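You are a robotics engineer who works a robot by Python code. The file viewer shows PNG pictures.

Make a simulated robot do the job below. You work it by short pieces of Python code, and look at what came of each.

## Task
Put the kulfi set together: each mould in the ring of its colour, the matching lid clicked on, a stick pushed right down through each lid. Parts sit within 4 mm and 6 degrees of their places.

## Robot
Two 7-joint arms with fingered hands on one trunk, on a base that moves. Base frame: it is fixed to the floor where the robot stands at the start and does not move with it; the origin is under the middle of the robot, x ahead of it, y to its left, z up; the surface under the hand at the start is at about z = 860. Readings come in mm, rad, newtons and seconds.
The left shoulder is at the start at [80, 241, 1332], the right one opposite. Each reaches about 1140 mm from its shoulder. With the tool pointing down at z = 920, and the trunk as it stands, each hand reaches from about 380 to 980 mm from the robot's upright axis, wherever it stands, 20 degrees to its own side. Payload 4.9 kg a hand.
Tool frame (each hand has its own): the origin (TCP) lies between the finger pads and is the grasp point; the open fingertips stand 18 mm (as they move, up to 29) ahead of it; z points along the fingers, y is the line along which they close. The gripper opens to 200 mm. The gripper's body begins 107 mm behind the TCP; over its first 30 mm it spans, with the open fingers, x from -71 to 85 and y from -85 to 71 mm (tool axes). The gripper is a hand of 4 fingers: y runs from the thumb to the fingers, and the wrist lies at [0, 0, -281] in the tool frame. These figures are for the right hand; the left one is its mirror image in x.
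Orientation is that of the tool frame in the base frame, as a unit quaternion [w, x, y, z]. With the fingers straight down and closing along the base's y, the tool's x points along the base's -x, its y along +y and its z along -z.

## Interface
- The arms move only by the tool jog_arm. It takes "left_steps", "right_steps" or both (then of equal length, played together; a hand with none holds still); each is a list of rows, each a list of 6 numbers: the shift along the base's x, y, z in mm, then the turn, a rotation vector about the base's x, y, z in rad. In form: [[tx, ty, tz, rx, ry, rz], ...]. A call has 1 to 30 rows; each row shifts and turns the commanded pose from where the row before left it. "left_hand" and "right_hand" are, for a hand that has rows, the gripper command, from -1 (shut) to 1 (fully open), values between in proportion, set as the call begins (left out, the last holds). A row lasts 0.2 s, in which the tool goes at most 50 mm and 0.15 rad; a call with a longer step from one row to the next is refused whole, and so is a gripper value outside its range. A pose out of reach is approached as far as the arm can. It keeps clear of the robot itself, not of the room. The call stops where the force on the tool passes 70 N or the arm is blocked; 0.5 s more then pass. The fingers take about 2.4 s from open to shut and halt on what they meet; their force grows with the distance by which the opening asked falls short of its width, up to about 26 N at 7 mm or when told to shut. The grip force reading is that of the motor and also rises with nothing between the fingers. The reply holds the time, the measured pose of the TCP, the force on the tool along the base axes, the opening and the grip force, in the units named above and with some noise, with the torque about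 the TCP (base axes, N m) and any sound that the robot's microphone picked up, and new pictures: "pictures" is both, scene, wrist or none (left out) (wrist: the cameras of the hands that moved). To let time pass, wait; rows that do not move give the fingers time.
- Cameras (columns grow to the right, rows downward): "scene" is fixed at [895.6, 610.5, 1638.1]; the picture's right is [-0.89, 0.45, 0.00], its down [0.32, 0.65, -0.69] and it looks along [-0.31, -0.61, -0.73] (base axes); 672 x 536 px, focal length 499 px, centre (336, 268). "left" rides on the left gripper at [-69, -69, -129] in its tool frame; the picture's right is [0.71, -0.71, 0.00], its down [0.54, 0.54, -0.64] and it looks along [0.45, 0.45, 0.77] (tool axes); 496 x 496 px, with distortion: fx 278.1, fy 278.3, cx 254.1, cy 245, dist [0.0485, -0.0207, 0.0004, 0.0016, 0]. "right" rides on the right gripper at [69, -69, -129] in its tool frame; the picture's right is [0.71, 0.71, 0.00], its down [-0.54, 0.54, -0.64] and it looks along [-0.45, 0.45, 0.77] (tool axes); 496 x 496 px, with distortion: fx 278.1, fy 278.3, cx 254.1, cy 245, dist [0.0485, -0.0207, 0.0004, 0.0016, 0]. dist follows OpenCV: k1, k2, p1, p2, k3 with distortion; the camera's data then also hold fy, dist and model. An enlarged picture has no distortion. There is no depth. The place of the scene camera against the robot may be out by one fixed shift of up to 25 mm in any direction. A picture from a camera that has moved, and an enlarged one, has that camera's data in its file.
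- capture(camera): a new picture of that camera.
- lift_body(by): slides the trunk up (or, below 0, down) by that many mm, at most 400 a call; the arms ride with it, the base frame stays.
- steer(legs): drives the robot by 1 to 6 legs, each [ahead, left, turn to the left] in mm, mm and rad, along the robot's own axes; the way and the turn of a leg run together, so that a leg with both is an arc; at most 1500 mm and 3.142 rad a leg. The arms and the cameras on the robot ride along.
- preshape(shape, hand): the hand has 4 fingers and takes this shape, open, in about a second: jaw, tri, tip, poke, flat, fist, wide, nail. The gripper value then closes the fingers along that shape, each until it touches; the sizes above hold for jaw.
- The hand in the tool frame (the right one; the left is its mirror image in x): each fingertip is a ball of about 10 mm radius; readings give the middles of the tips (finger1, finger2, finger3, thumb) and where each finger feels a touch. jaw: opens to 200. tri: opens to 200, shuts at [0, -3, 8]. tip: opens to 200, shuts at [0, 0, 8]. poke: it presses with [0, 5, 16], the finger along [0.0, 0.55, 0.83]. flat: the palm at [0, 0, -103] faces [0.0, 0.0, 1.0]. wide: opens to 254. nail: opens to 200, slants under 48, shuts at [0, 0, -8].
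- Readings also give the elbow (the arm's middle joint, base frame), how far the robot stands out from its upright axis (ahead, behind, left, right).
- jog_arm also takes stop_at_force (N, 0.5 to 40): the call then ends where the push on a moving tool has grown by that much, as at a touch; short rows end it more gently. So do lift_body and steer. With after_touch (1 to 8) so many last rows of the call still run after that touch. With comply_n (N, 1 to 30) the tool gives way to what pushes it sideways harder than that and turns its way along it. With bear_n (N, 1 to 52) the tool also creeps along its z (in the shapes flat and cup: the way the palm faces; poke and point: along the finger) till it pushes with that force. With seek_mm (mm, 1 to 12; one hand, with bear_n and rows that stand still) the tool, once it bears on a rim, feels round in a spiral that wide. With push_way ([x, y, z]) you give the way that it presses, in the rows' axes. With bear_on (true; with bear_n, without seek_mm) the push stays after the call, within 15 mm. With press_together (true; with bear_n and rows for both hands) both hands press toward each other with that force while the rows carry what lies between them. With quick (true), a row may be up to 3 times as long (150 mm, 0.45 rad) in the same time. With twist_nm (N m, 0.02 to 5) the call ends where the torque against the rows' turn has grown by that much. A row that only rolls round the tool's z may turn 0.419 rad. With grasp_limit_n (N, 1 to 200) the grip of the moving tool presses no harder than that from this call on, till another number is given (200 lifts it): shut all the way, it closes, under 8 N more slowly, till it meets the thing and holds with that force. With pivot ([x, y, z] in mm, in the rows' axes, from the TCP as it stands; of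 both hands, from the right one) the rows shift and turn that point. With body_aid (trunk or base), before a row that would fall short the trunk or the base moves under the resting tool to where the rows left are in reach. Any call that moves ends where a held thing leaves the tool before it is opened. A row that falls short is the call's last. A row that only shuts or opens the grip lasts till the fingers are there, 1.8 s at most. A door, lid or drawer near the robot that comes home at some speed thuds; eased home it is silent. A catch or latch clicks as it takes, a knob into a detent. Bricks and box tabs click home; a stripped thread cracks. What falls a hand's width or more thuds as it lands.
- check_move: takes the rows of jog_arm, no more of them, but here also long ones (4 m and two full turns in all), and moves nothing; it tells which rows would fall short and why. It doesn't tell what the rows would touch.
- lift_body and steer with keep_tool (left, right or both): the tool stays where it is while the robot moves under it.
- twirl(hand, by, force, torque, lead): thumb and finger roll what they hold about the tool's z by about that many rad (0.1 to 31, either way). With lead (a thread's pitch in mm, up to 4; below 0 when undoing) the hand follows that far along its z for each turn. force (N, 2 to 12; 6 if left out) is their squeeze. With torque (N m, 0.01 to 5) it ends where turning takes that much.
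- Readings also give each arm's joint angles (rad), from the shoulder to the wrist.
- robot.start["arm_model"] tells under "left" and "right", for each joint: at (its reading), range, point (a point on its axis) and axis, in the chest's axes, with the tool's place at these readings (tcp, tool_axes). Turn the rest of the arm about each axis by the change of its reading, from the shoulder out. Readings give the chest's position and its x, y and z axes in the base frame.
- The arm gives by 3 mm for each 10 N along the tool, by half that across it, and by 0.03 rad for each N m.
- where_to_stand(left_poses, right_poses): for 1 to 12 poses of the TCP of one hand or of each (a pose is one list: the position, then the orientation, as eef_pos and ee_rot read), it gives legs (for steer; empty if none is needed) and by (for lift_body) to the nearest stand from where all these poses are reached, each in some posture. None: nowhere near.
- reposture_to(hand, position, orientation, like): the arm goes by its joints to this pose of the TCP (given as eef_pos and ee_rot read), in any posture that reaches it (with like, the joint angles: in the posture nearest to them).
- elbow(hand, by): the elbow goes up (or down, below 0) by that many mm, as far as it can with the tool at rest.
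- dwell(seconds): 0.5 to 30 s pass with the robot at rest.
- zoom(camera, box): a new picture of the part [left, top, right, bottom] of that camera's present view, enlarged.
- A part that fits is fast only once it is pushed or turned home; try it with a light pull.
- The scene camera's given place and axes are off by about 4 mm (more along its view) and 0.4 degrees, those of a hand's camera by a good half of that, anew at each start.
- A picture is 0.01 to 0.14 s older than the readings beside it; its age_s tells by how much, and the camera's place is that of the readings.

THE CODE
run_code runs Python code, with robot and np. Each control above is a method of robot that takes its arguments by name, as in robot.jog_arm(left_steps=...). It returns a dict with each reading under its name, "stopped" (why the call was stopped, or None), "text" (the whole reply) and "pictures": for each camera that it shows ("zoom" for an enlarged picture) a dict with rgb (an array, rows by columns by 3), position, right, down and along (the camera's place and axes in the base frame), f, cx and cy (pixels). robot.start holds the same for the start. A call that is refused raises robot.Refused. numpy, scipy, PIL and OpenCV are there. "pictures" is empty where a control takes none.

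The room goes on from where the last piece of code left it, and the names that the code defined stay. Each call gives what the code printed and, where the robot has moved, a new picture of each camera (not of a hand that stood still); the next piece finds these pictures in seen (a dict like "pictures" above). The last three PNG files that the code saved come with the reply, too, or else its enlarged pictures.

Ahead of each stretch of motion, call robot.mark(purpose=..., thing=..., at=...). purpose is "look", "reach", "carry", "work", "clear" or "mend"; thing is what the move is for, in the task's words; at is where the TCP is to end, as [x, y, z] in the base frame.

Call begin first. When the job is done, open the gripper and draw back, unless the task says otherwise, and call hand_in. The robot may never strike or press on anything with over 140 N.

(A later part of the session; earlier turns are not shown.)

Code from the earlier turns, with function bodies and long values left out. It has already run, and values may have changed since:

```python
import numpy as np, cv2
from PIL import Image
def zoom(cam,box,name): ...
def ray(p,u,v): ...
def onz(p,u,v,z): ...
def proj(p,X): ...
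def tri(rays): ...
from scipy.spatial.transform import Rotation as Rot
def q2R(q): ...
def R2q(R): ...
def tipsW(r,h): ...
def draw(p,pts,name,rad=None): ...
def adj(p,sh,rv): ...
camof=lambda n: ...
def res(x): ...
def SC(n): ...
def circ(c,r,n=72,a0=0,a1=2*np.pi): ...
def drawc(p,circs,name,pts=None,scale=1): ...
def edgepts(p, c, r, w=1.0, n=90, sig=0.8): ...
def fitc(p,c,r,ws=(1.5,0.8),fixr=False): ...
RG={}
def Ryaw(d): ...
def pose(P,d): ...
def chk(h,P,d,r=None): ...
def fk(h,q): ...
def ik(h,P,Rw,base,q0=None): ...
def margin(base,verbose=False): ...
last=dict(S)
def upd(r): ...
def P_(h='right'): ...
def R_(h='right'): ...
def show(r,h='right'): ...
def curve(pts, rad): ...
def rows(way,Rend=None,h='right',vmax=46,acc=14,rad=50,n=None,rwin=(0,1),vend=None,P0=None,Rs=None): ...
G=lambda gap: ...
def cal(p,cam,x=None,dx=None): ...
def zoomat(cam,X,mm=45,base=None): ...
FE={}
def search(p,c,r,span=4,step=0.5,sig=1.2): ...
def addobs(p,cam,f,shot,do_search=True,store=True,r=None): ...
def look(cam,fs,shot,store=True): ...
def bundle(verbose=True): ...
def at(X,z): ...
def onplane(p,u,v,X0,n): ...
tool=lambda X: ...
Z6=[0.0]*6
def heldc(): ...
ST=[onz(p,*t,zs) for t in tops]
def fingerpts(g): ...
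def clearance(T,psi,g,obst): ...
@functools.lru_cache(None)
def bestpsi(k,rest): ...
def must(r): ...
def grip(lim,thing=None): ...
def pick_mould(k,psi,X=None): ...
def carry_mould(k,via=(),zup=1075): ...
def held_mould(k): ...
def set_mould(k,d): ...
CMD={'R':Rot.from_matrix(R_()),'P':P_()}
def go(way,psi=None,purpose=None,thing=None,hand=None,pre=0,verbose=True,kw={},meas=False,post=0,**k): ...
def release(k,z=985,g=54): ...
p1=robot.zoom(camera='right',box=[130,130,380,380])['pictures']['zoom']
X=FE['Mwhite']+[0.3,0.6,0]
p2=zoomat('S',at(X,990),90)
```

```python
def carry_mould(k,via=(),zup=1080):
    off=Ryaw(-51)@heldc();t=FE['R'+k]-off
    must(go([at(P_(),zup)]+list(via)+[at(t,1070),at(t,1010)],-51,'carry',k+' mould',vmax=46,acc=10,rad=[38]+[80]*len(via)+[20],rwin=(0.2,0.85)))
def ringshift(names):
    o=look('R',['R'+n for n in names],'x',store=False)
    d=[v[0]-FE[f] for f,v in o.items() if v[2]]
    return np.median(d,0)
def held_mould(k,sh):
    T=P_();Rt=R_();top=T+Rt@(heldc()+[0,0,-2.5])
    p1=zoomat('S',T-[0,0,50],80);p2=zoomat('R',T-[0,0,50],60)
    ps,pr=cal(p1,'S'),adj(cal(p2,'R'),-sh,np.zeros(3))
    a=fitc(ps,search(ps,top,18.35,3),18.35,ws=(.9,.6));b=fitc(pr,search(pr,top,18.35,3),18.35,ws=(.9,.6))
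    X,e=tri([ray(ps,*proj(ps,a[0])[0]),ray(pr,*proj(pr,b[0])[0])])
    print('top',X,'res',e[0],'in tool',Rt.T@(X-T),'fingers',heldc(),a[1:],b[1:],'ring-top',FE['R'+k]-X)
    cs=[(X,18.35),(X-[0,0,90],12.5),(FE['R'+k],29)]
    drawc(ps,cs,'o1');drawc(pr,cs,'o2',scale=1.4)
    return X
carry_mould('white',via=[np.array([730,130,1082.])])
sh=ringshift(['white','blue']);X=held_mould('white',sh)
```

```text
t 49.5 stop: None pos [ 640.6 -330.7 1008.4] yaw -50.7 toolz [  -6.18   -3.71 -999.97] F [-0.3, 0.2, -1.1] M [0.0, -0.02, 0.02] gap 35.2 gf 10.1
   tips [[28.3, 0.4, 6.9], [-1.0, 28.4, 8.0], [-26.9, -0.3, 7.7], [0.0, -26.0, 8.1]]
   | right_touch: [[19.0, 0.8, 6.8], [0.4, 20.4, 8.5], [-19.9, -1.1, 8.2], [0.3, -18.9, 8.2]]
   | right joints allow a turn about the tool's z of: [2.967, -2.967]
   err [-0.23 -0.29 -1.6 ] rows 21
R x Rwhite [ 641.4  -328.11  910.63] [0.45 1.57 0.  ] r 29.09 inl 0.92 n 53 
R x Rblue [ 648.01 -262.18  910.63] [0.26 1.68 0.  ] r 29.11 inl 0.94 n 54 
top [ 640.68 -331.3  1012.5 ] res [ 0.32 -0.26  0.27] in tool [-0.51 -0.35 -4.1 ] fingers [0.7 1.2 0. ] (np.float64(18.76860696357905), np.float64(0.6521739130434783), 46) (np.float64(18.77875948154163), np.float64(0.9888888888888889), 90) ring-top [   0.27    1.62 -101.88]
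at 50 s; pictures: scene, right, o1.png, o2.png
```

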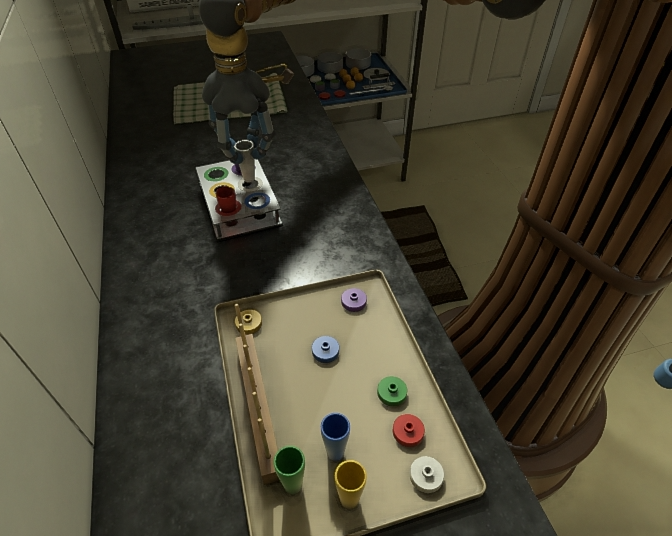

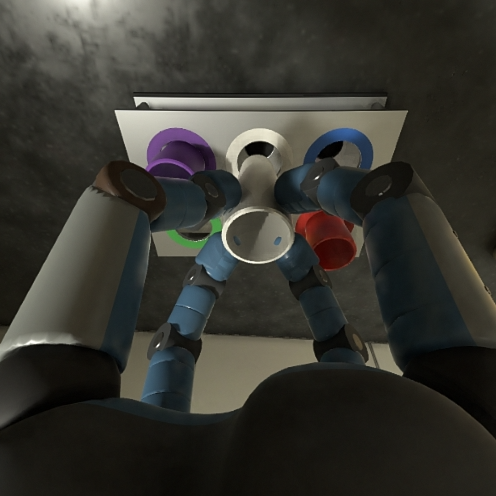

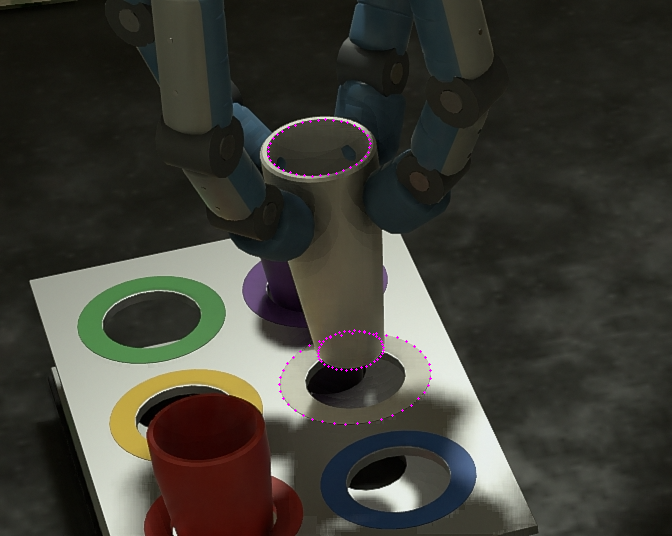

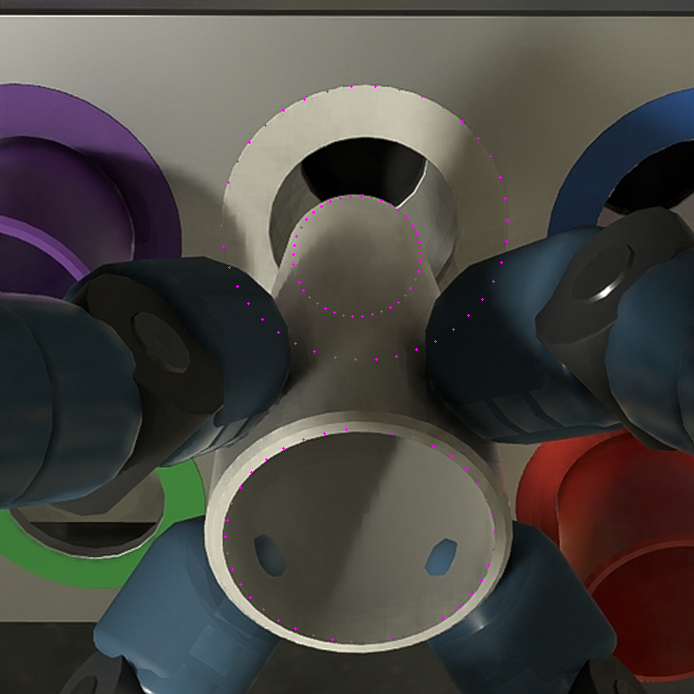

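```python
def set_mould(k,d):
    xy=P_()+[d[0],d[1],0]
    must(go([at(xy,P_()[2]-10),at(xy,961)],None,'carry',k+' mould',vmax=16,acc=7,rad=5,meas=True))
    e=(xy-P_())*0.6
    r=go([at(P_()+e,944)],None,vmax=3.5,acc=4,kw=dict(stop_at_force=3),meas=True)
    p1=zoomat('S',P_()-[0,0,40],80);Image.fromarray(p1['rgb']).save('o1.png')
    return r
r=set_mould('white',(0.3,1.6))
```

```text
t 50.8 stop: None pos [ 640.9 -329.   961.6] yaw -50.7 toolz [  -7.13   -1.05 -999.97] F [0.0, -0.8, -0.6] M [0.0, -0.02, 0.02] gap 35.2 gf 9.9
   tips [[28.3, 0.4, 6.9], [-1.0, 28.4, 8.0], [-26.9, -0.3, 7.7], [0.0, -26.0, 8.1]]
   | right_touch: [[19.5, 0.0, 7.3], [0.4, 20.5, 7.7], [-20.3, -0.3, 8.4], [0.3, -19.6, 8.2]]
   | right joints allow a turn about the tool's z of: [3.142, -2.967]
   err [0.  0.1 0.6] rows 5
t 52.6 stop: stopped in row 6 (right hand): the force on the tool changed by as much as was asked; the commanded pose now lies on the row's line, as far along as the tool got pos [ 640.3 -328.2  948.1] yaw -50.7 toolz [  -6.18   -3.71 -999.97] F [-1.0, -0.5, 1.7] M [0.03, 0.03, 0.0] gap 35.3 gf 9.6
   tips [[28.3, 0.4, 6.9], [-1.0, 28.4, 8.0], [-26.9, -0.3, 7.7], [0.0, -27.2, 7.9]]
   | right_touch: [[20.6, -0.3, 6.9], [-0.3, 20.1, 9.3], [-20.4, -0.2, 8.1], [0.3, -18.9, 7.5]]
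   | right joints allow a turn about the tool's z of: [3.142, -2.967]
   | stopped in row 6 (right hand): the force on the tool changed by as much as was asked; the commanded pose now lies on the row's line, as far along as the tool got
   err [-0.6   0.86  4.1 ] rows 6
at 53 s; pictures: scene, right, o1.png
```

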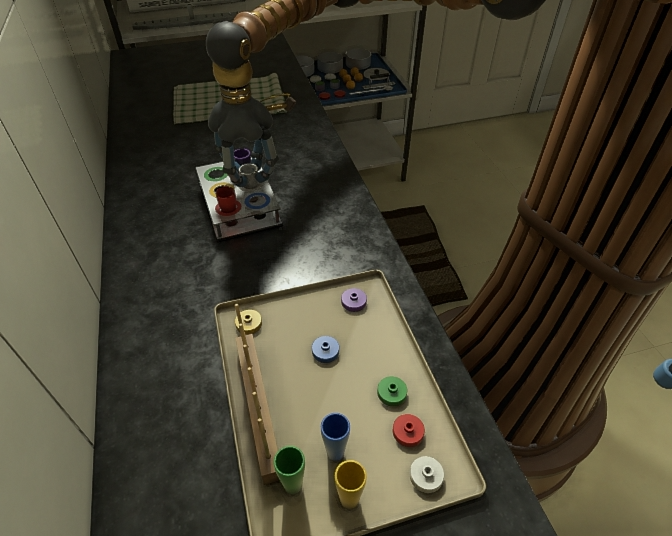

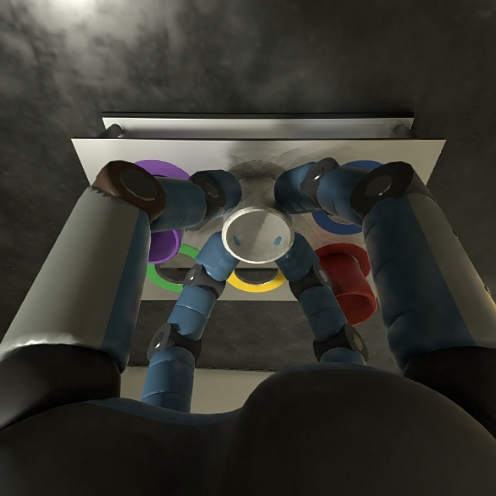

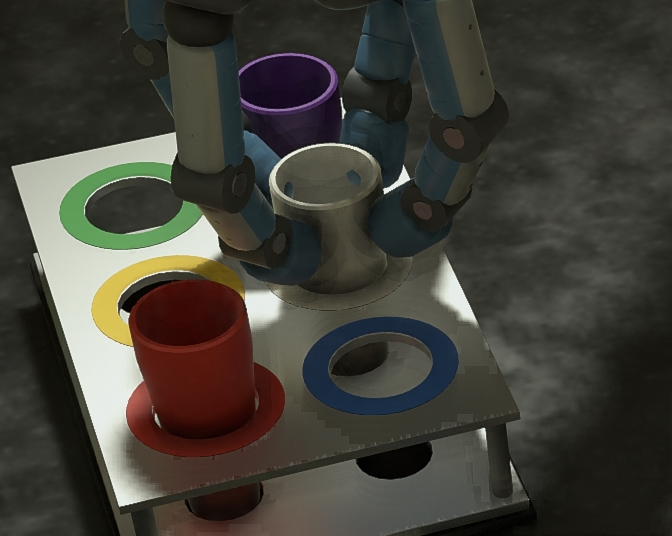

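```python
def reach_mould(k,psi,zh=985,zf=1050):
    X=FE['M'+k]
    must(go([at(P_(),zf),at(X,zf),at(X,zh)],psi,'reach',k+' mould',vmax=46,acc=12,rad=[55,min(50,zf-zh-8)],rwin=(0.1,0.9)))
    o=look('R',['M'+k],'m'+k)
    c,rr,ok,_=o['M'+k];assert ok and np.linalg.norm(c-X)<3
    must(go([at(c,P_()[2]-10),at(c,950)],None,vmax=16,acc=7,rad=8,meas=True))
    assert np.linalg.norm((P_()-c)[:2])<3
    grip(10)
    assert 30<last['right_finger_gap']<40
release('white mould')
reach_mould('blue',-48)
carry_mould('blue',zup=1072)
sh=ringshift(['blue']);X=held_mould('blue',sh)
```

```text
t 59.4 stop: None pos [740.2 312.3 985. ] yaw -48.1 toolz [   1.63    3.65 -999.99] F [0.2, -0.1, 0.3] M [0.02, 0.0, -0.02] gap 54.1 gf 0.1
   tips [[37.3, -0.1, 7.5], [-0.2, 37.1, 7.4], [-37.2, 0.3, 8.3], [-0.2, -37.1, 7.7]]
   | right joints allow a turn about the tool's z of: [2.443, -3.491]
   err [0.28 1.32 0.  ] rows 20
R mblue Mblue [738.48 310.2  952.6 ] [-1.44 -0.78  0.  ] r 18.26 inl 1.00 n 90 
t 61.5 stop: None pos [738.3 308.6 949.9] yaw -48.1 toolz [   1.63    3.65 -999.99] F [-0.6, 0.7, 0.3] M [-0.01, -0.04, -0.01] gap 54.1 gf 0.1
   tips [[37.3, -0.1, 7.5], [-0.2, 37.1, 7.4], [-37.2, 0.3, 8.3], [-0.2, -37.1, 7.7]]
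   | right joints allow a turn about the tool's z of: [2.443, -3.491]
   err [-0.18 -1.6  -0.1 ] rows 5
t 62.8 stop: None pos [738.4 308.6 949.7] yaw -48.1 toolz [   1.63    3.65 -999.99] F [0.2, 0.3, -0.7] M [0.02, 0.0, -0.01] gap 36.2 gf 10.2
   tips [[29.1, 0.3, 8.2], [-0.5, 28.6, 7.6], [-27.6, 0.0, 8.1], [-0.8, -27.2, 7.8]]
   | left_mean force: [-0.33, -0.26, -0.18]
   | right_mean force: [0.18, 0.14, 0.29]
   | right_touch: [[20.6, -1.3, 8.5], [0.5, 21.1, 8.5], [-20.2, 0.6, 8.1], [-0.5, -20.3, 8.0]]
   | right joints allow a turn about the tool's z of: [2.443, -3.491]
t 67.8 stop: None pos [ 647.  -266.4 1009.8] yaw -51.0 toolz [    2.66     0.94 -1000.  ] F [0.1, 0.4, -0.7] M [0.01, 0.0, -0.01] gap 36.0 gf 10.2
   tips [[28.0, 0.0, 7.6], [-0.5, 28.6, 7.6], [-27.6, 0.0, 8.1], [-0.8, -27.2, 7.8]]
   | right_touch: [[20.6, -0.8, 7.6], [0.5, 21.8, 8.8], [-20.0, 0.1, 8.7], [-1.1, -20.7, 8.3]]
   | right joints allow a turn about the tool's z of: [2.967, -3.142]
   err [-0.68 -1.52 -0.2 ] rows 21
R x Rblue [ 647.39 -261.68  910.63] [-0.36  2.17  0.  ] r 28.89 inl 0.98 n 53 
top [ 646.34 -266.72 1013.17] res [-0.03  0.03 -0.03] in tool [ 0.17 -0.71 -3.37] fingers [0.2 0.7 0. ] (np.float64(18.568027854628085), np.float64(0.7534246575342466), 73) (np.float64(18.555160424332403), np.float64(0.9444444444444444), 90) ring-top [   1.41    2.87 -102.54]
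at 68 s; pictures: scene, right, o1.png, o2.png
```

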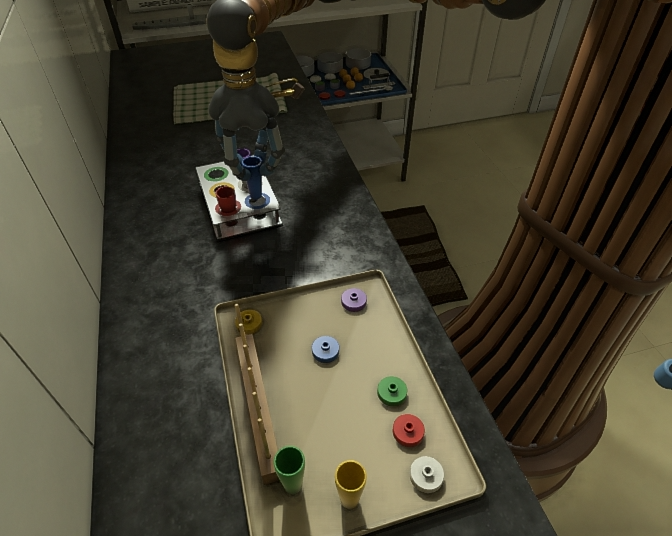

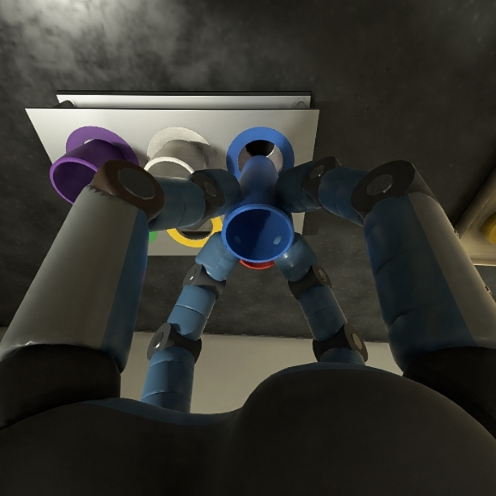

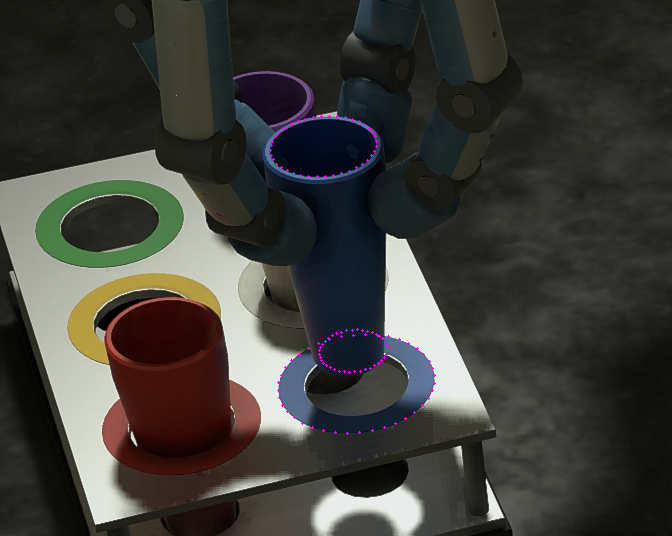

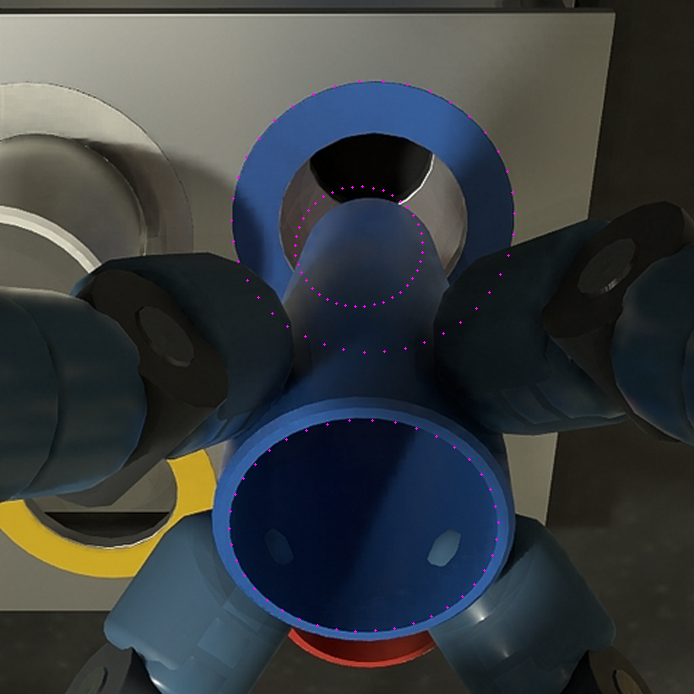

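```python
def set_mould(k,d,foot=(0,0)):
    xy=P_()+[d[0],d[1],0]
    rv=np.cross(np.array([foot[0],foot[1],-90])/90,[0,0,-1])
    Rn=(Rot.from_rotvec(rv)*CMD['R']).as_matrix()
    must(go([at(xy,P_()[2]-10),at(xy,961)],Rn,'carry',k+' mould',vmax=16,acc=7,rad=5,meas=True,rwin=(0,0.4)))
    e=(xy-P_())*0.6
    r=go([at(P_()+e,944)],None,vmax=3.5,acc=4,kw=dict(stop_at_force=3),meas=True)
    p1=zoomat('S',P_()-[0,0,40],80);Image.fromarray(p1['rgb']).save('o1.png')
    return r
r=set_mould('blue',(1.4,2.8),(2.4,1.6))
```

```text
t 69.2 stop: None pos [ 648.2 -262.2  960.1] yaw -51.2 toolz [ -20.32  -14.65 -999.69] F [-1.2, -0.3, 0.0] M [-0.03, 0.01, 0.0] gap 36.4 gf 10.1
   tips [[28.0, 0.0, 7.6], [-0.5, 28.6, 7.6], [-27.6, 0.0, 8.1], [-0.8, -27.2, 7.8]]
   | right_touch: [[20.8, -0.7, 7.6], [0.6, 21.5, 8.9], [-19.5, 1.4, 8.2], [-1.0, -20.1, 8.4]]
   | right joints allow a turn about the tool's z of: [2.967, -3.142]
   err [-0.2  1.4 -0.9] rows 5
t 71.0 stop: stopped in row 6 (right hand): the force on the tool changed by as much as was asked; the commanded pose now lies on the row's line, as far along as the tool got pos [ 646.8 -262.5  949.5] yaw -51.2 toolz [ -20.32  -14.65 -999.69] F [0.0, -0.2, -0.5] M [0.0, 0.03, 0.01] gap 36.0 gf 10.1
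   tips [[27.5, 0.1, 6.9], [-0.5, 28.6, 7.6], [-27.6, 0.0, 8.1], [-0.8, -27.2, 7.8]]
   | right_touch: [[21.6, -0.9, 6.7], [1.5, 21.4, 8.5], [-19.5, 0.8, 8.0], [-0.3, -19.6, 7.8]]
   | right joints allow a turn about the tool's z of: [2.967, -3.142]
   | stopped in row 6 (right hand): the force on the tool changed by as much as was asked; the commanded pose now lies on the row's line, as far along as the tool got
   err [-1.52  0.54  5.5 ] rows 6
at 71 s; pictures: scene, right, o1.png
```

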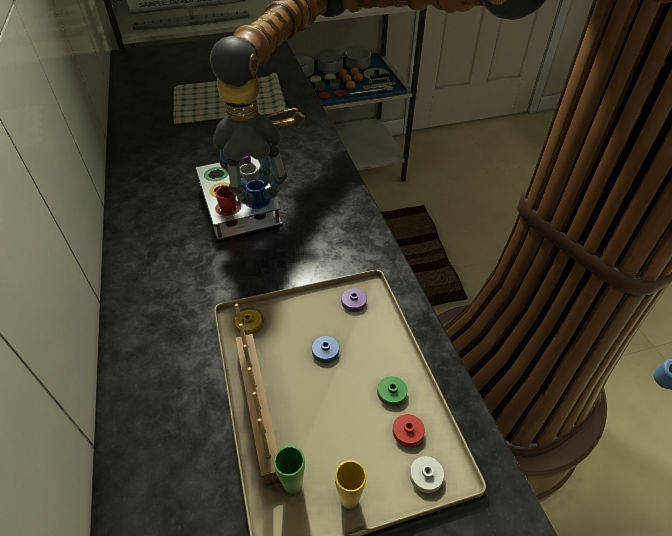

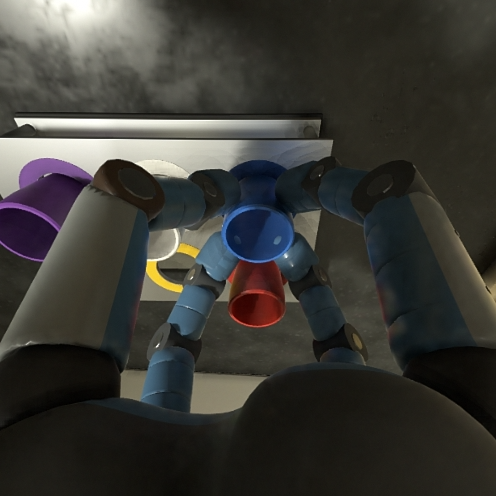

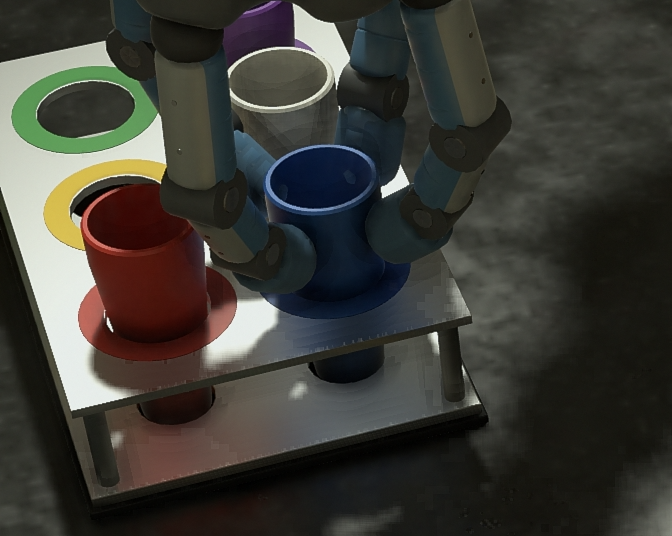

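```python
release('blue mould')
reach_mould('yellow',-66)
carry_mould('yellow',zup=1072)
sh=ringshift(['yellow']);X=held_mould('yellow',sh)
```

```text
t 78.3 stop: None pos [754.4 381.9 985.1] yaw -66.1 toolz [    0.59    -2.77 -1000.  ] F [-0.8, -0.9, 0.6] M [-0.01, 0.03, -0.01] gap 54.0 gf 0.1
   tips [[36.1, -0.2, 8.2], [-0.3, 36.4, 7.3], [-35.7, 0.4, 8.2], [-0.4, -36.4, 8.4]]
   | right joints allow a turn about the tool's z of: [2.094, -3.84]
   err [1.61 0.03 0.1 ] rows 20
R myellow Myellow [750.31 380.6  952.6 ] [-2.47 -1.26  0.  ] r 18.67 inl 0.56 n 50 BAD
Traceback (most recent call last):
  File "code35", line 3, in <module>
    reach_mould('yellow',-66)
    ~~~~~~~~~~~^^^^^^^^^^^^^^
  File "code33", line 6, in reach_mould
    c,rr,ok,_=o['M'+k];assert ok and np.linalg.norm(c-X)<3
                              ^^^^^^^^^^^^^^^^^^^^^^^^^^^^
AssertionError
at 78 s; pictures: scene, right, 165_zoom.png
```

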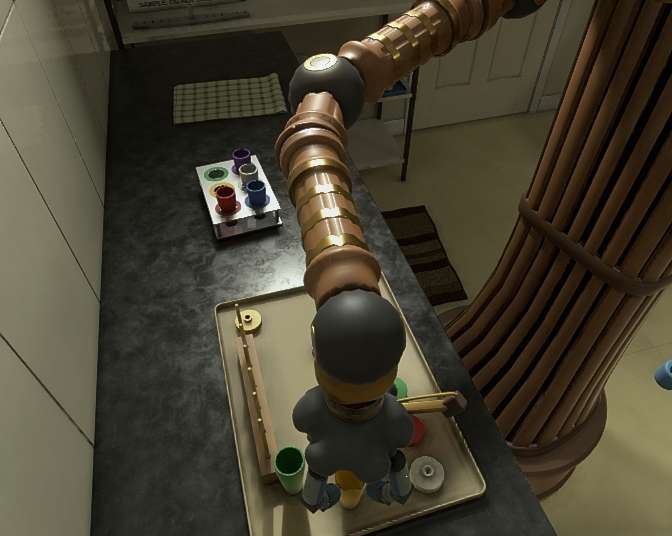

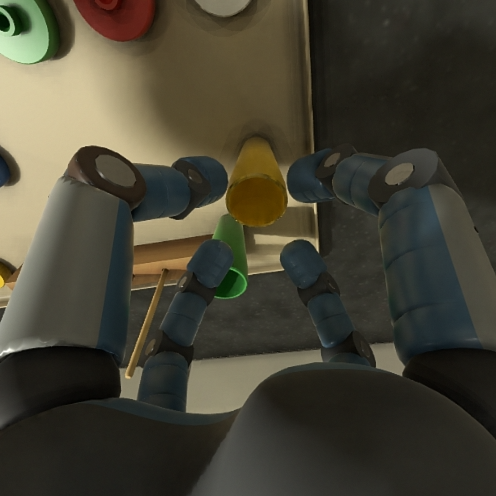

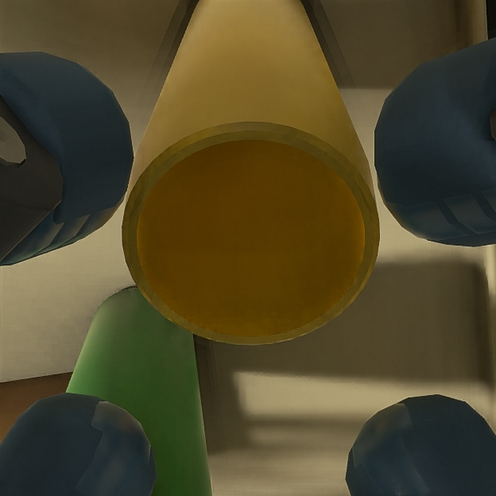

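```python
p=cal(zoomat('R',FE['Myellow'],40),'R')
c,rr,inl,n=fitc(p,FE['Myellow'],18.35,ws=(1.0,0.6));print(c,rr,inl,n,c-FE['Myellow'])
drawc(p,[(c,rr)],'o1')
```

```text
[752.06 382.23 952.6 ] 18.35174356226625 0.9887640449438202 89 [-0.73  0.37  0.  ]
at 78 s; pictures: o1.png
```

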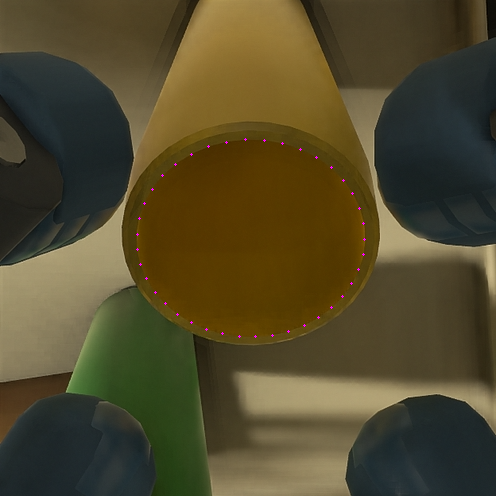

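```python
must(go([at(c,P_()[2]-10),at(c,950)],None,'reach','yellow mould',vmax=16,acc=7,rad=8,meas=True))
assert np.linalg.norm((P_()-c)[:2])<3
grip(10)
carry_mould('yellow',zup=1072)
try: sh=ringshift(['yellow'])
except Exception as e: print(e)
if not np.all(np.isfinite(sh)): sh=np.array([0,1.5,0])
X=held_mould('yellow',sh)
```

```text
t 79.8 stop: None pos [750.3 381.8 949.1] yaw -66.1 toolz [   -1.09    -1.68 -1000.  ] F [0.2, 0.1, 0.2] M [-0.01, 0.02, 0.02] gap 54.0 gf 0.0
   tips [[36.1, -0.2, 8.2], [-0.3, 36.4, 7.3], [-35.7, 0.4, 8.2], [-0.4, -36.4, 8.4]]
   | right joints allow a turn about the tool's z of: [2.094, -3.84]
   err [-1.76 -0.43 -0.9 ] rows 5
t 81.2 stop: None pos [750.8 382.1 948.8] yaw -66.1 toolz [   -1.09    -1.68 -1000.  ] F [0.4, 0.3, 0.2] M [-0.02, -0.03, 0.02] gap 34.7 gf 7.1
   tips [[28.8, 0.4, 8.7], [-0.2, 30.3, 7.7], [-27.4, -0.2, 7.4], [-0.7, -24.4, 8.0]]
   | left_mean force: [0.06, 0.36, 0.19]
   | right_mean force: [0.09, 0.08, 0.06]
   | right_touch: [[21.4, 1.3, 7.9], [-1.1, 22.7, 7.3], [-20.0, -0.8, 8.5], [1.8, -18.4, 7.8]]
   | right joints allow a turn about the tool's z of: [2.094, -3.84]
t 87.2 stop: None pos [ 707.6 -337.3 1008.6] yaw -51.2 toolz [   -2.67    -0.94 -1000.  ] F [-0.7, -0.3, 0.4] M [-0.01, 0.02, 0.02] gap 34.8 gf 7.3
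   tips [[29.6, -0.4, 6.8], [-0.2, 30.3, 7.7], [-27.4, -0.2, 7.4], [-0.4, -25.9, 7.8]]
   | right_touch: [[22.3, 1.3, 6.8], [-0.7, 23.3, 8.5], [-19.4, -0.3, 7.6], [2.1, -18.2, 8.5]]
   | right joints allow a turn about the tool's z of: [3.142, -2.793]
   err [ 2.74  1.58 -1.4 ] rows 24
R x Ryellow [ 708.14 -334.07  910.63] [1.42 2.41 0.  ] r 29.09 inl 0.93 n 58 
top [ 709.12 -337.43 1011.88] res [-0.08  0.06 -0.07] in tool [-1.05  1.09 -3.28] fingers [1.1 2.2 0. ] (np.float64(18.579001227862666), np.float64(0.6129032258064516), 31) (np.float64(18.952491570506417), np.float64(0.9888888888888889), 90) ring-top [  -2.41    0.95 -101.25]
at 87 s; pictures: scene, right, o1.png, o2.png
```

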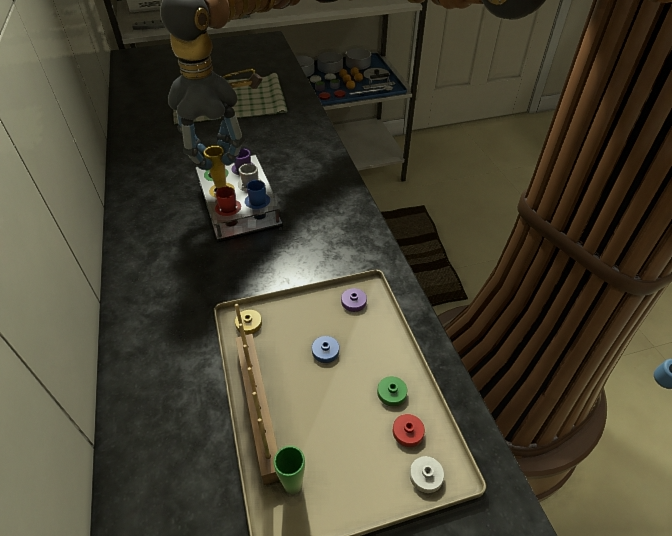

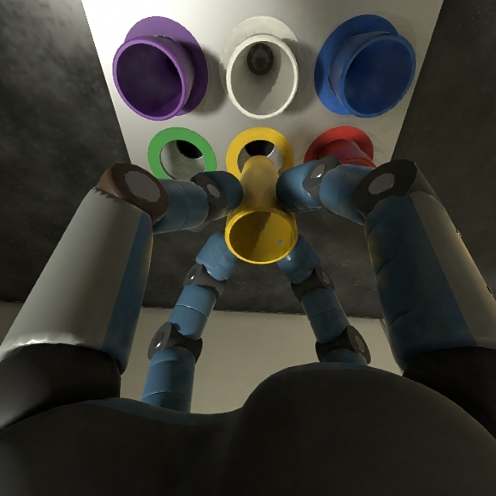

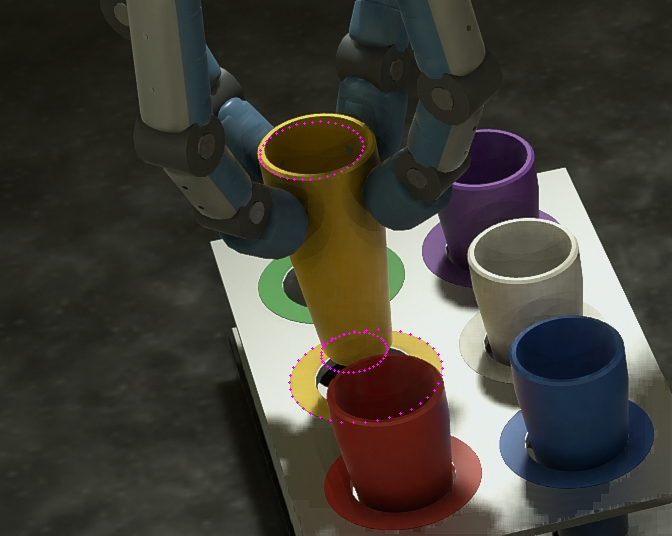

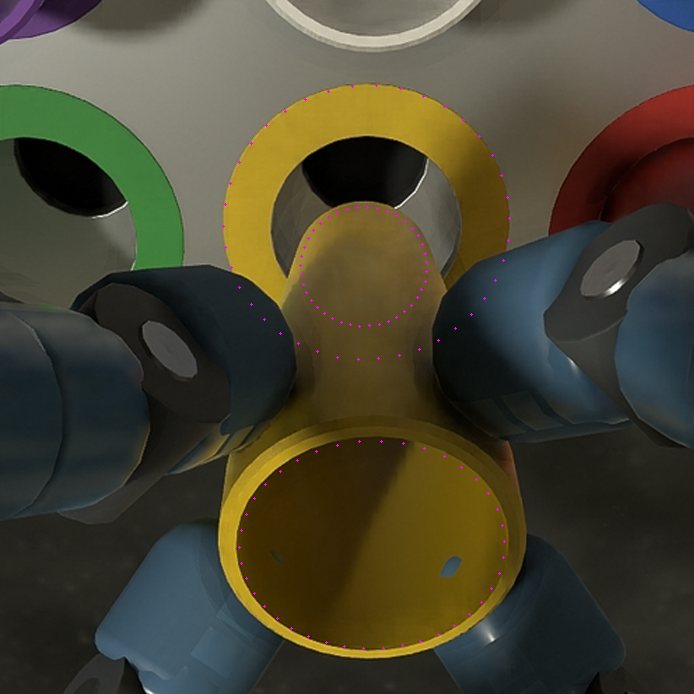

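```python
r=set_mould('yellow',(-0.9,0.9))
```

```text
t 88.5 stop: None pos [ 705.2 -335.6  962.5] yaw -51.1 toolz [    0.94    -2.67 -1000.  ] F [-0.1, -0.1, -0.3] M [0.03, 0.02, 0.0] gap 34.8 gf 6.6
   tips [[29.6, -0.4, 6.8], [-0.2, 30.3, 7.7], [-27.4, -0.2, 7.4], [-0.4, -25.9, 7.8]]
   | right_touch: [[21.9, 0.8, 7.2], [-1.1, 22.5, 7.8], [-20.2, 0.0, 8.4], [0.9, -17.7, 8.1]]
   | right joints allow a turn about the tool's z of: [3.142, -2.793]
   err [-1.5  0.8  1.5] rows 5
t 90.2 stop: stopped in row 6 (right hand): the force on the tool changed by as much as was asked; the commanded pose now lies on the row's line, as far along as the tool got pos [ 705.6 -338.8  948.5] yaw -51.1 toolz [    0.94    -2.67 -1000.  ] F [0.2, -0.9, -0.1] M [0.03, 0.0, 0.04] gap 34.9 gf 8.8
   tips [[29.6, -0.4, 6.8], [-0.2, 30.3, 7.7], [-27.4, -0.2, 7.4], [-0.2, -25.6, 8.0]]
   | right_touch: [[20.8, 1.2, 7.2], [-0.3, 22.7, 7.8], [-19.9, -0.9, 8.1], [0.3, -17.8, 8.1]]
   | right joints allow a turn about the tool's z of: [3.316, -2.793]
   | stopped in row 6 (right hand): the force on the tool changed by as much as was asked; the commanded pose now lies on the row's line, as far along as the tool got
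   err [-0.5  -2.72  4.5 ] rows 6
at 90 s; pictures: scene, right, o1.png
```

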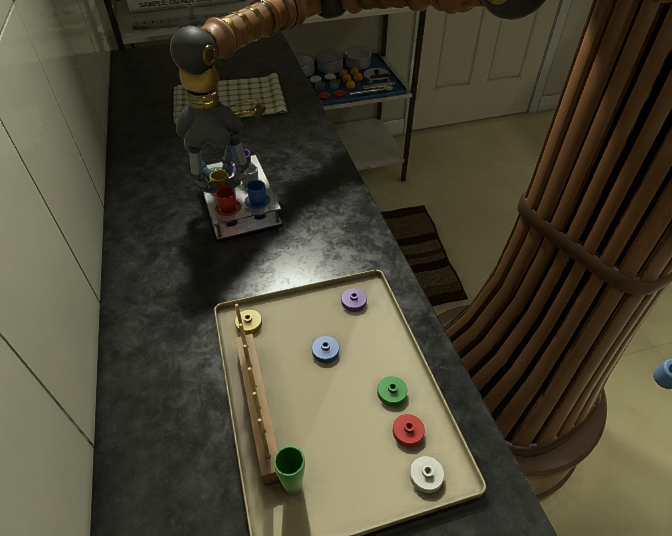

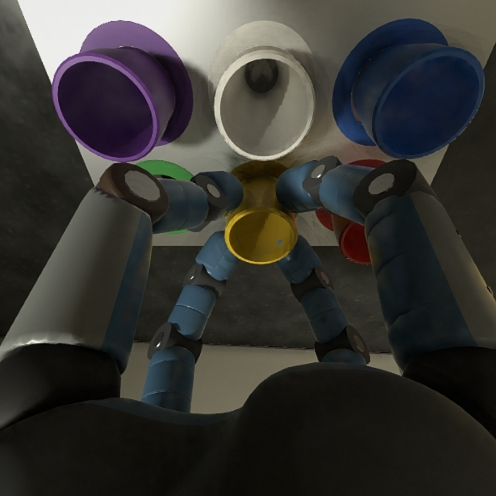

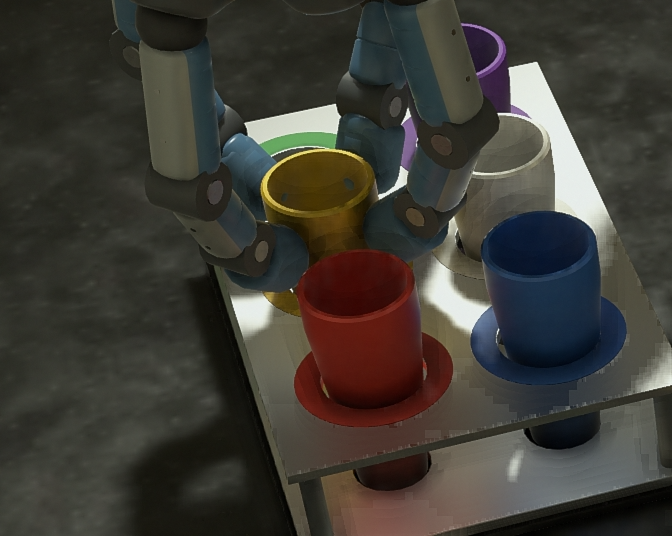

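```python
release('yellow mould')
X=FE['Mgreen']
must(go([at(P_(),1078),at(X,1080),at(X,1040)],-25,'reach','green mould',vmax=46,acc=12,rad=[70,32],rwin=(0.1,0.9)))
p=cal(zoomat('R',FE['Mgreen'],40),'R')
c,rr,inl,n=fitc(p,FE['Mgreen'],18.35,ws=(1.2,0.8,0.6));print(c,rr,inl,n,c-FE['Mgreen'])
drawc(p,[(c,rr)],'o1')
```

```text
t 97.8 stop: None pos [ 817.2  328.4 1039.5] yaw -24.8 toolz [    1.52    -2.38 -1000.  ] F [-1.0, -0.2, 0.4] M [0.0, 0.0, -0.02] gap 53.9 gf 0.1
   tips [[37.4, 0.3, 7.7], [-0.6, 37.2, 8.2], [-36.4, 0.0, 8.0], [0.3, -36.4, 7.6]]
   | right joints allow a turn about the tool's z of: [2.967, -2.967]
   err [-0.2   1.47 -0.5 ] rows 21
[817.12 326.82 952.6 ] 18.41449761145774 1.0 90 [-0.28 -0.11  0.  ]
at 98 s; pictures: scene, right, o1.png
```

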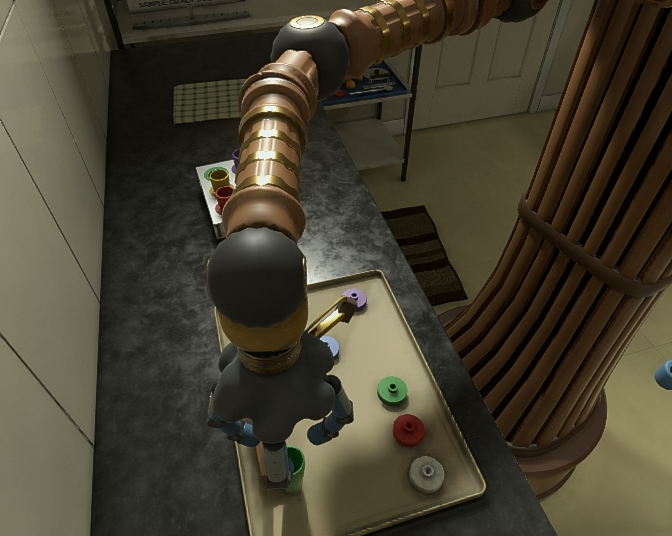

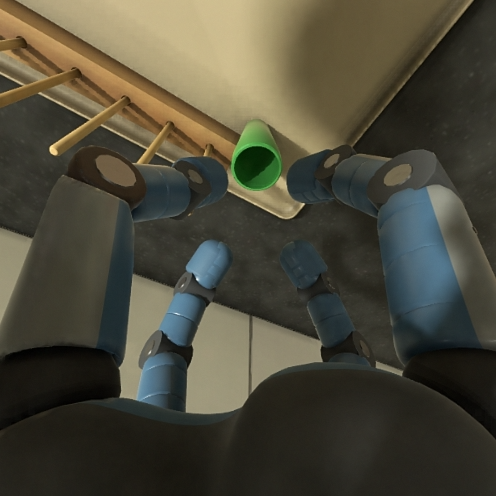

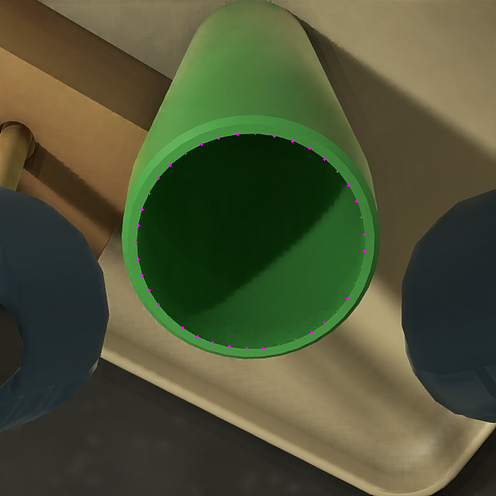

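```python
c=(c+FE['Mgreen'])/2
must(go([at(c,1028),at(c,950)],None,'reach','green mould',vmax=20,acc=8,rad=8))
assert np.linalg.norm((P_()-c)[:2])<3.2
grip(10)
carry_mould('green',via=[np.array([740,200,1082.])])
try: sh=ringshift(['green'])
except Exception as e: print(e)
if not np.all(np.isfinite(sh)): sh=np.array([0,1.5,0])
X=held_mould('green',sh)
```

```text
t 99.8 stop: None pos [816.6 326.2 950.3] yaw -24.8 toolz [   1.09   -4.33 -999.99] F [-0.3, 0.7, 0.3] M [0.0, 0.02, 0.02] gap 53.9 gf 0.1
   tips [[37.4, 0.3, 7.7], [-0.6, 37.2, 8.2], [-36.4, 0.0, 8.0], [0.3, -36.4, 7.6]]
   | right joints allow a turn about the tool's z of: [2.967, -2.967]
   err [-0.66 -0.67  0.3 ] rows 7
t 101.0 stop: None pos [816.7 326.4 950.2] yaw -24.8 toolz [   1.09   -4.33 -999.99] F [-0.5, -0.5, 0.0] M [0.04, 0.03, 0.0] gap 37.4 gf 10.0
   tips [[27.9, -0.1, 8.7], [0.2, 28.9, 6.5], [-28.4, -0.1, 8.5], [0.4, -26.3, 8.0]]
   | left_mean force: [-0.01, 0.04, 0.1]
   | right_mean force: [-0.06, -0.04, 0.37]
   | right_touch: [[20.4, -0.9, 8.1], [1.4, 21.3, 6.5], [-21.1, 1.4, 7.2], [-0.9, -18.5, 7.3]]
   | right joints allow a turn about the tool's z of: [2.967, -2.967]
t 107.2 stop: None pos [ 699.1 -403.6 1010. ] yaw -51.1 toolz [   1.73    3.61 -999.99] F [0.8, 0.1, -0.4] M [0.02, -0.01, 0.02] gap 36.4 gf 10.3
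   tips [[27.9, -0.1, 8.7], [0.2, 28.9, 6.5], [-28.4, -0.3, 7.2], [0.4, -26.3, 8.0]]
   | right_touch: [[20.0, 0.3, 7.8], [0.0, 21.4, 6.6], [-21.2, 1.1, 7.2], [-1.3, -19.1, 8.3]]
   | right joints allow a turn about the tool's z of: [3.316, -2.793]
   err [ 0.21 -0.79  0.  ] rows 25
R x Rgreen [ 698.72 -400.59  910.63] [-1.34  1.6   0.  ] r 28.94 inl 0.96 n 57 
top [ 700.43 -405.05 1013.96] res [ 0.01 -0.01  0.01] in tool [-1.96  0.14 -3.97] fingers [-0.25  1.3   0.  ] (np.float64(18.257945642281925), np.float64(0.8666666666666667), 90) (np.float64(18.62483595437109), np.float64(0.9444444444444444), 90) ring-top [  -0.37    2.87 -103.33]
at 107 s; pictures: scene, right, o1.png, o2.png
```

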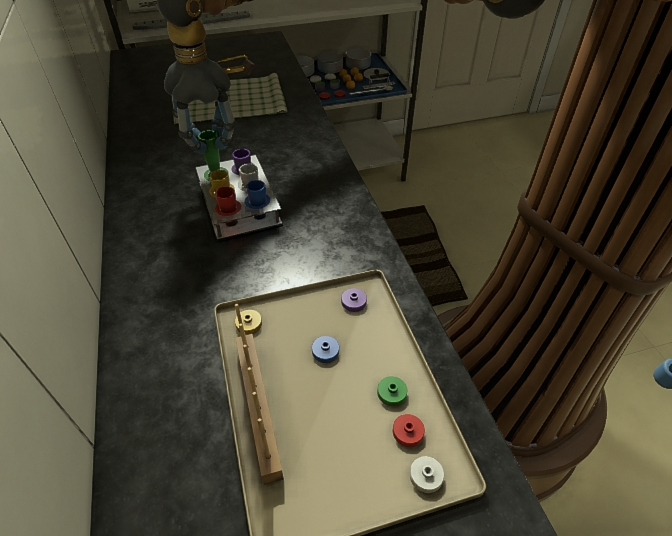

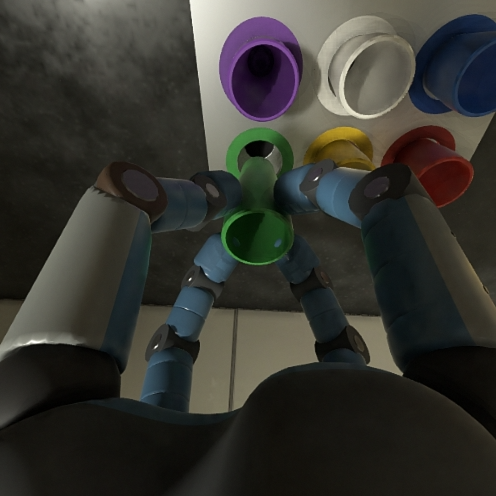

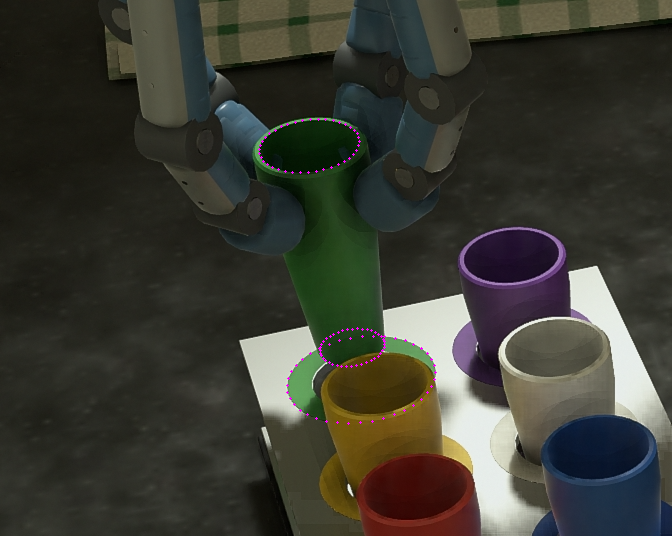

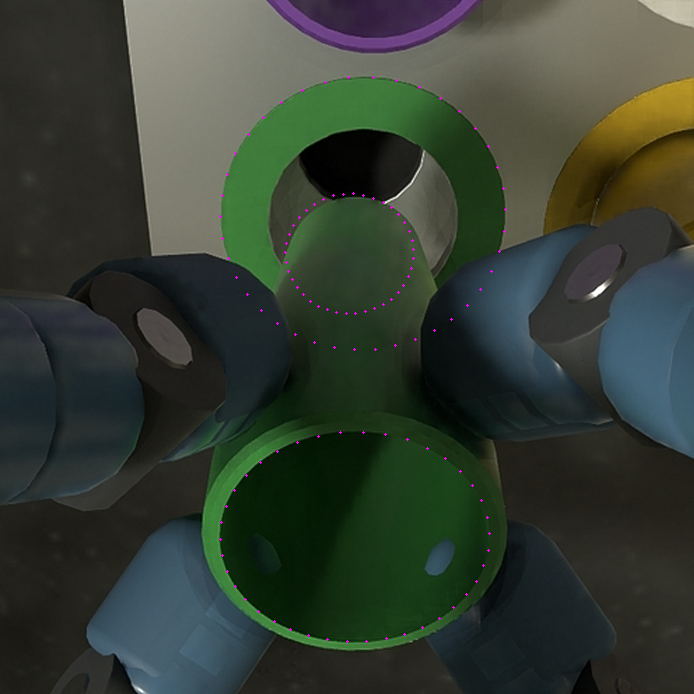

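```python
r=set_mould('green',(-0.8,2.2))
```

```text
t 108.6 stop: None pos [ 697.6 -400.9  960.9] yaw -51.1 toolz [   1.73    3.61 -999.99] F [-0.2, -0.6, 0.0] M [-0.02, 0.03, 0.0] gap 36.7 gf 10.2
   tips [[27.9, -0.1, 8.7], [0.2, 28.9, 6.5], [-27.6, 0.8, 7.4], [0.4, -26.3, 8.0]]
   | right_touch: [[20.3, 1.0, 8.9], [1.1, 22.1, 6.7], [-20.9, 0.8, 7.1], [-0.7, -18.8, 7.8]]
   | right joints allow a turn about the tool's z of: [3.316, -2.793]
   err [-0.7  0.5 -0.1] rows 5
t 110.3 stop: stopped in row 6 (right hand): the force on the tool changed by as much as was asked; the commanded pose now lies on the row's line, as far along as the tool got pos [ 699.4 -400.3  948.7] yaw -51.1 toolz [  -0.08    4.47 -999.99] F [0.6, 0.4, 0.5] M [0.0, 0.03, -0.01] gap 36.6 gf 9.4
   tips [[27.9, -0.1, 8.7], [0.2, 28.9, 6.5], [-27.8, 0.1, 7.9], [0.4, -26.3, 8.0]]
   | right_touch: [[19.4, -0.2, 7.5], [0.9, 21.8, 6.8], [-20.8, 0.6, 7.8], [-0.3, -18.6, 8.1]]
   | right joints allow a turn about the tool's z of: [3.316, -2.793]
   | stopped in row 6 (right hand): the force on the tool changed by as much as was asked; the commanded pose now lies on the row's line, as far along as the tool got
   err [1.38 0.9  4.7 ] rows 6
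at 110 s; pictures: scene, right, o1.png
```

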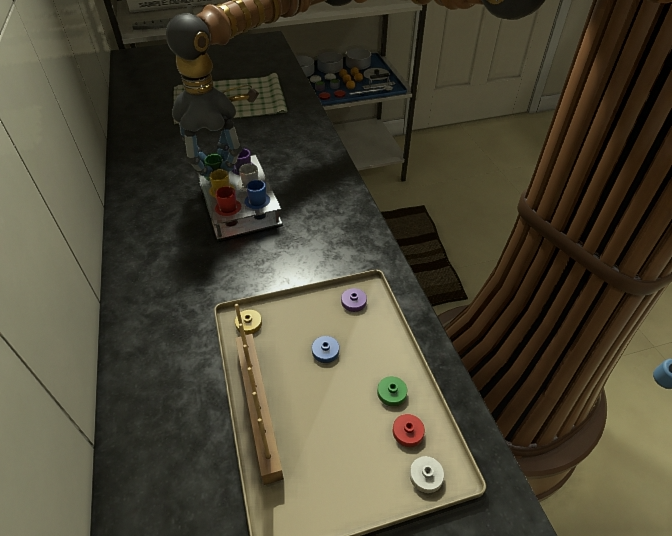

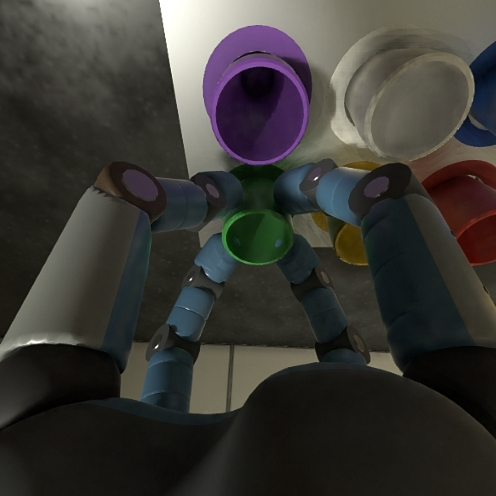

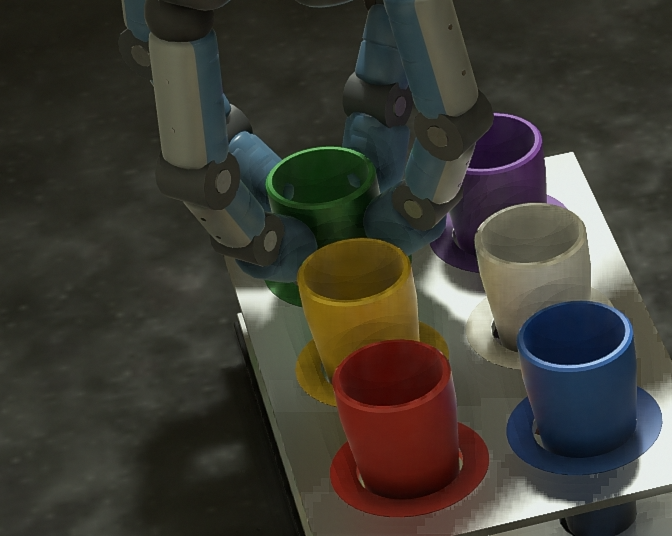

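```python
release('green mould')
X=FE['Lblue']
must(go([at(P_(),1020),at(X,1000),at(X,910)],-51,'reach','blue lid',hand=G(62),vmax=46,acc=12,rad=[35,70]))
o=look('R',['Lblue'],'b1')
c=o['Lblue'][0];p=cal(o['Lblue'][3],'R')
drawc(p,[(c,8),(c-[0,0,8],24),(c-[0,0,22],24)],'o1',scale=1.4)
p=cal(zoomat('S',[675,-330,940],95),'S')
MT={}
for k in RG:
    c0=at(FE['R'+k],952.3);out=fitc(p,search(p,c0,18.35,2),18.35,ws=(.9,.6));MT[k]=out[0];print(k,out[0]-c0,out[1:])
drawc(p,[(MT[k],18.35) for k in MT],'o2')
```

```text
t 117.0 stop: None pos [672.3 137.1 910.6] yaw -51.1 toolz [   -0.94     2.67 -1000.  ] F [0.4, 0.0, 0.4] M [0.04, 0.0, -0.01] gap 62.4 gf 0.1
   tips [[39.2, 0.2, 8.2], [0.1, 41.1, 8.2], [-41.0, 0.1, 8.1], [0.0, -41.1, 7.9]]
   | right joints allow a turn about the tool's z of: [2.443, -3.665]
   err [-0.09  0.9   0.6 ] rows 17
R b1 Lblue [674.37 136.42 883.42] [1.98 0.21 0.  ] r 8.06 inl 0.99 n 88 
purple [-0.1   0.51  0.  ] (np.float64(18.374024220861685), np.float64(0.9659090909090909), 88)
white [-1.06  0.08  0.  ] (np.float64(18.407342403160943), np.float64(0.9222222222222223), 90)
blue [-1.21 -0.01  0.  ] (np.float64(18.375195954003303), np.float64(0.9666666666666667), 90)
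red [-0.25 -0.8   0.  ] (np.float64(18.389769276005033), np.float64(1.0), 89)
yellow [-0.33 -0.93  0.  ] (np.float64(18.390837287344993), np.float64(0.9438202247191011), 89)
green [-1.08  1.01  0.  ] (np.float64(18.351892627971736), np.float64(0.9318181818181818), 88)
at 117 s; pictures: scene, right, o1.png, o2.png
```

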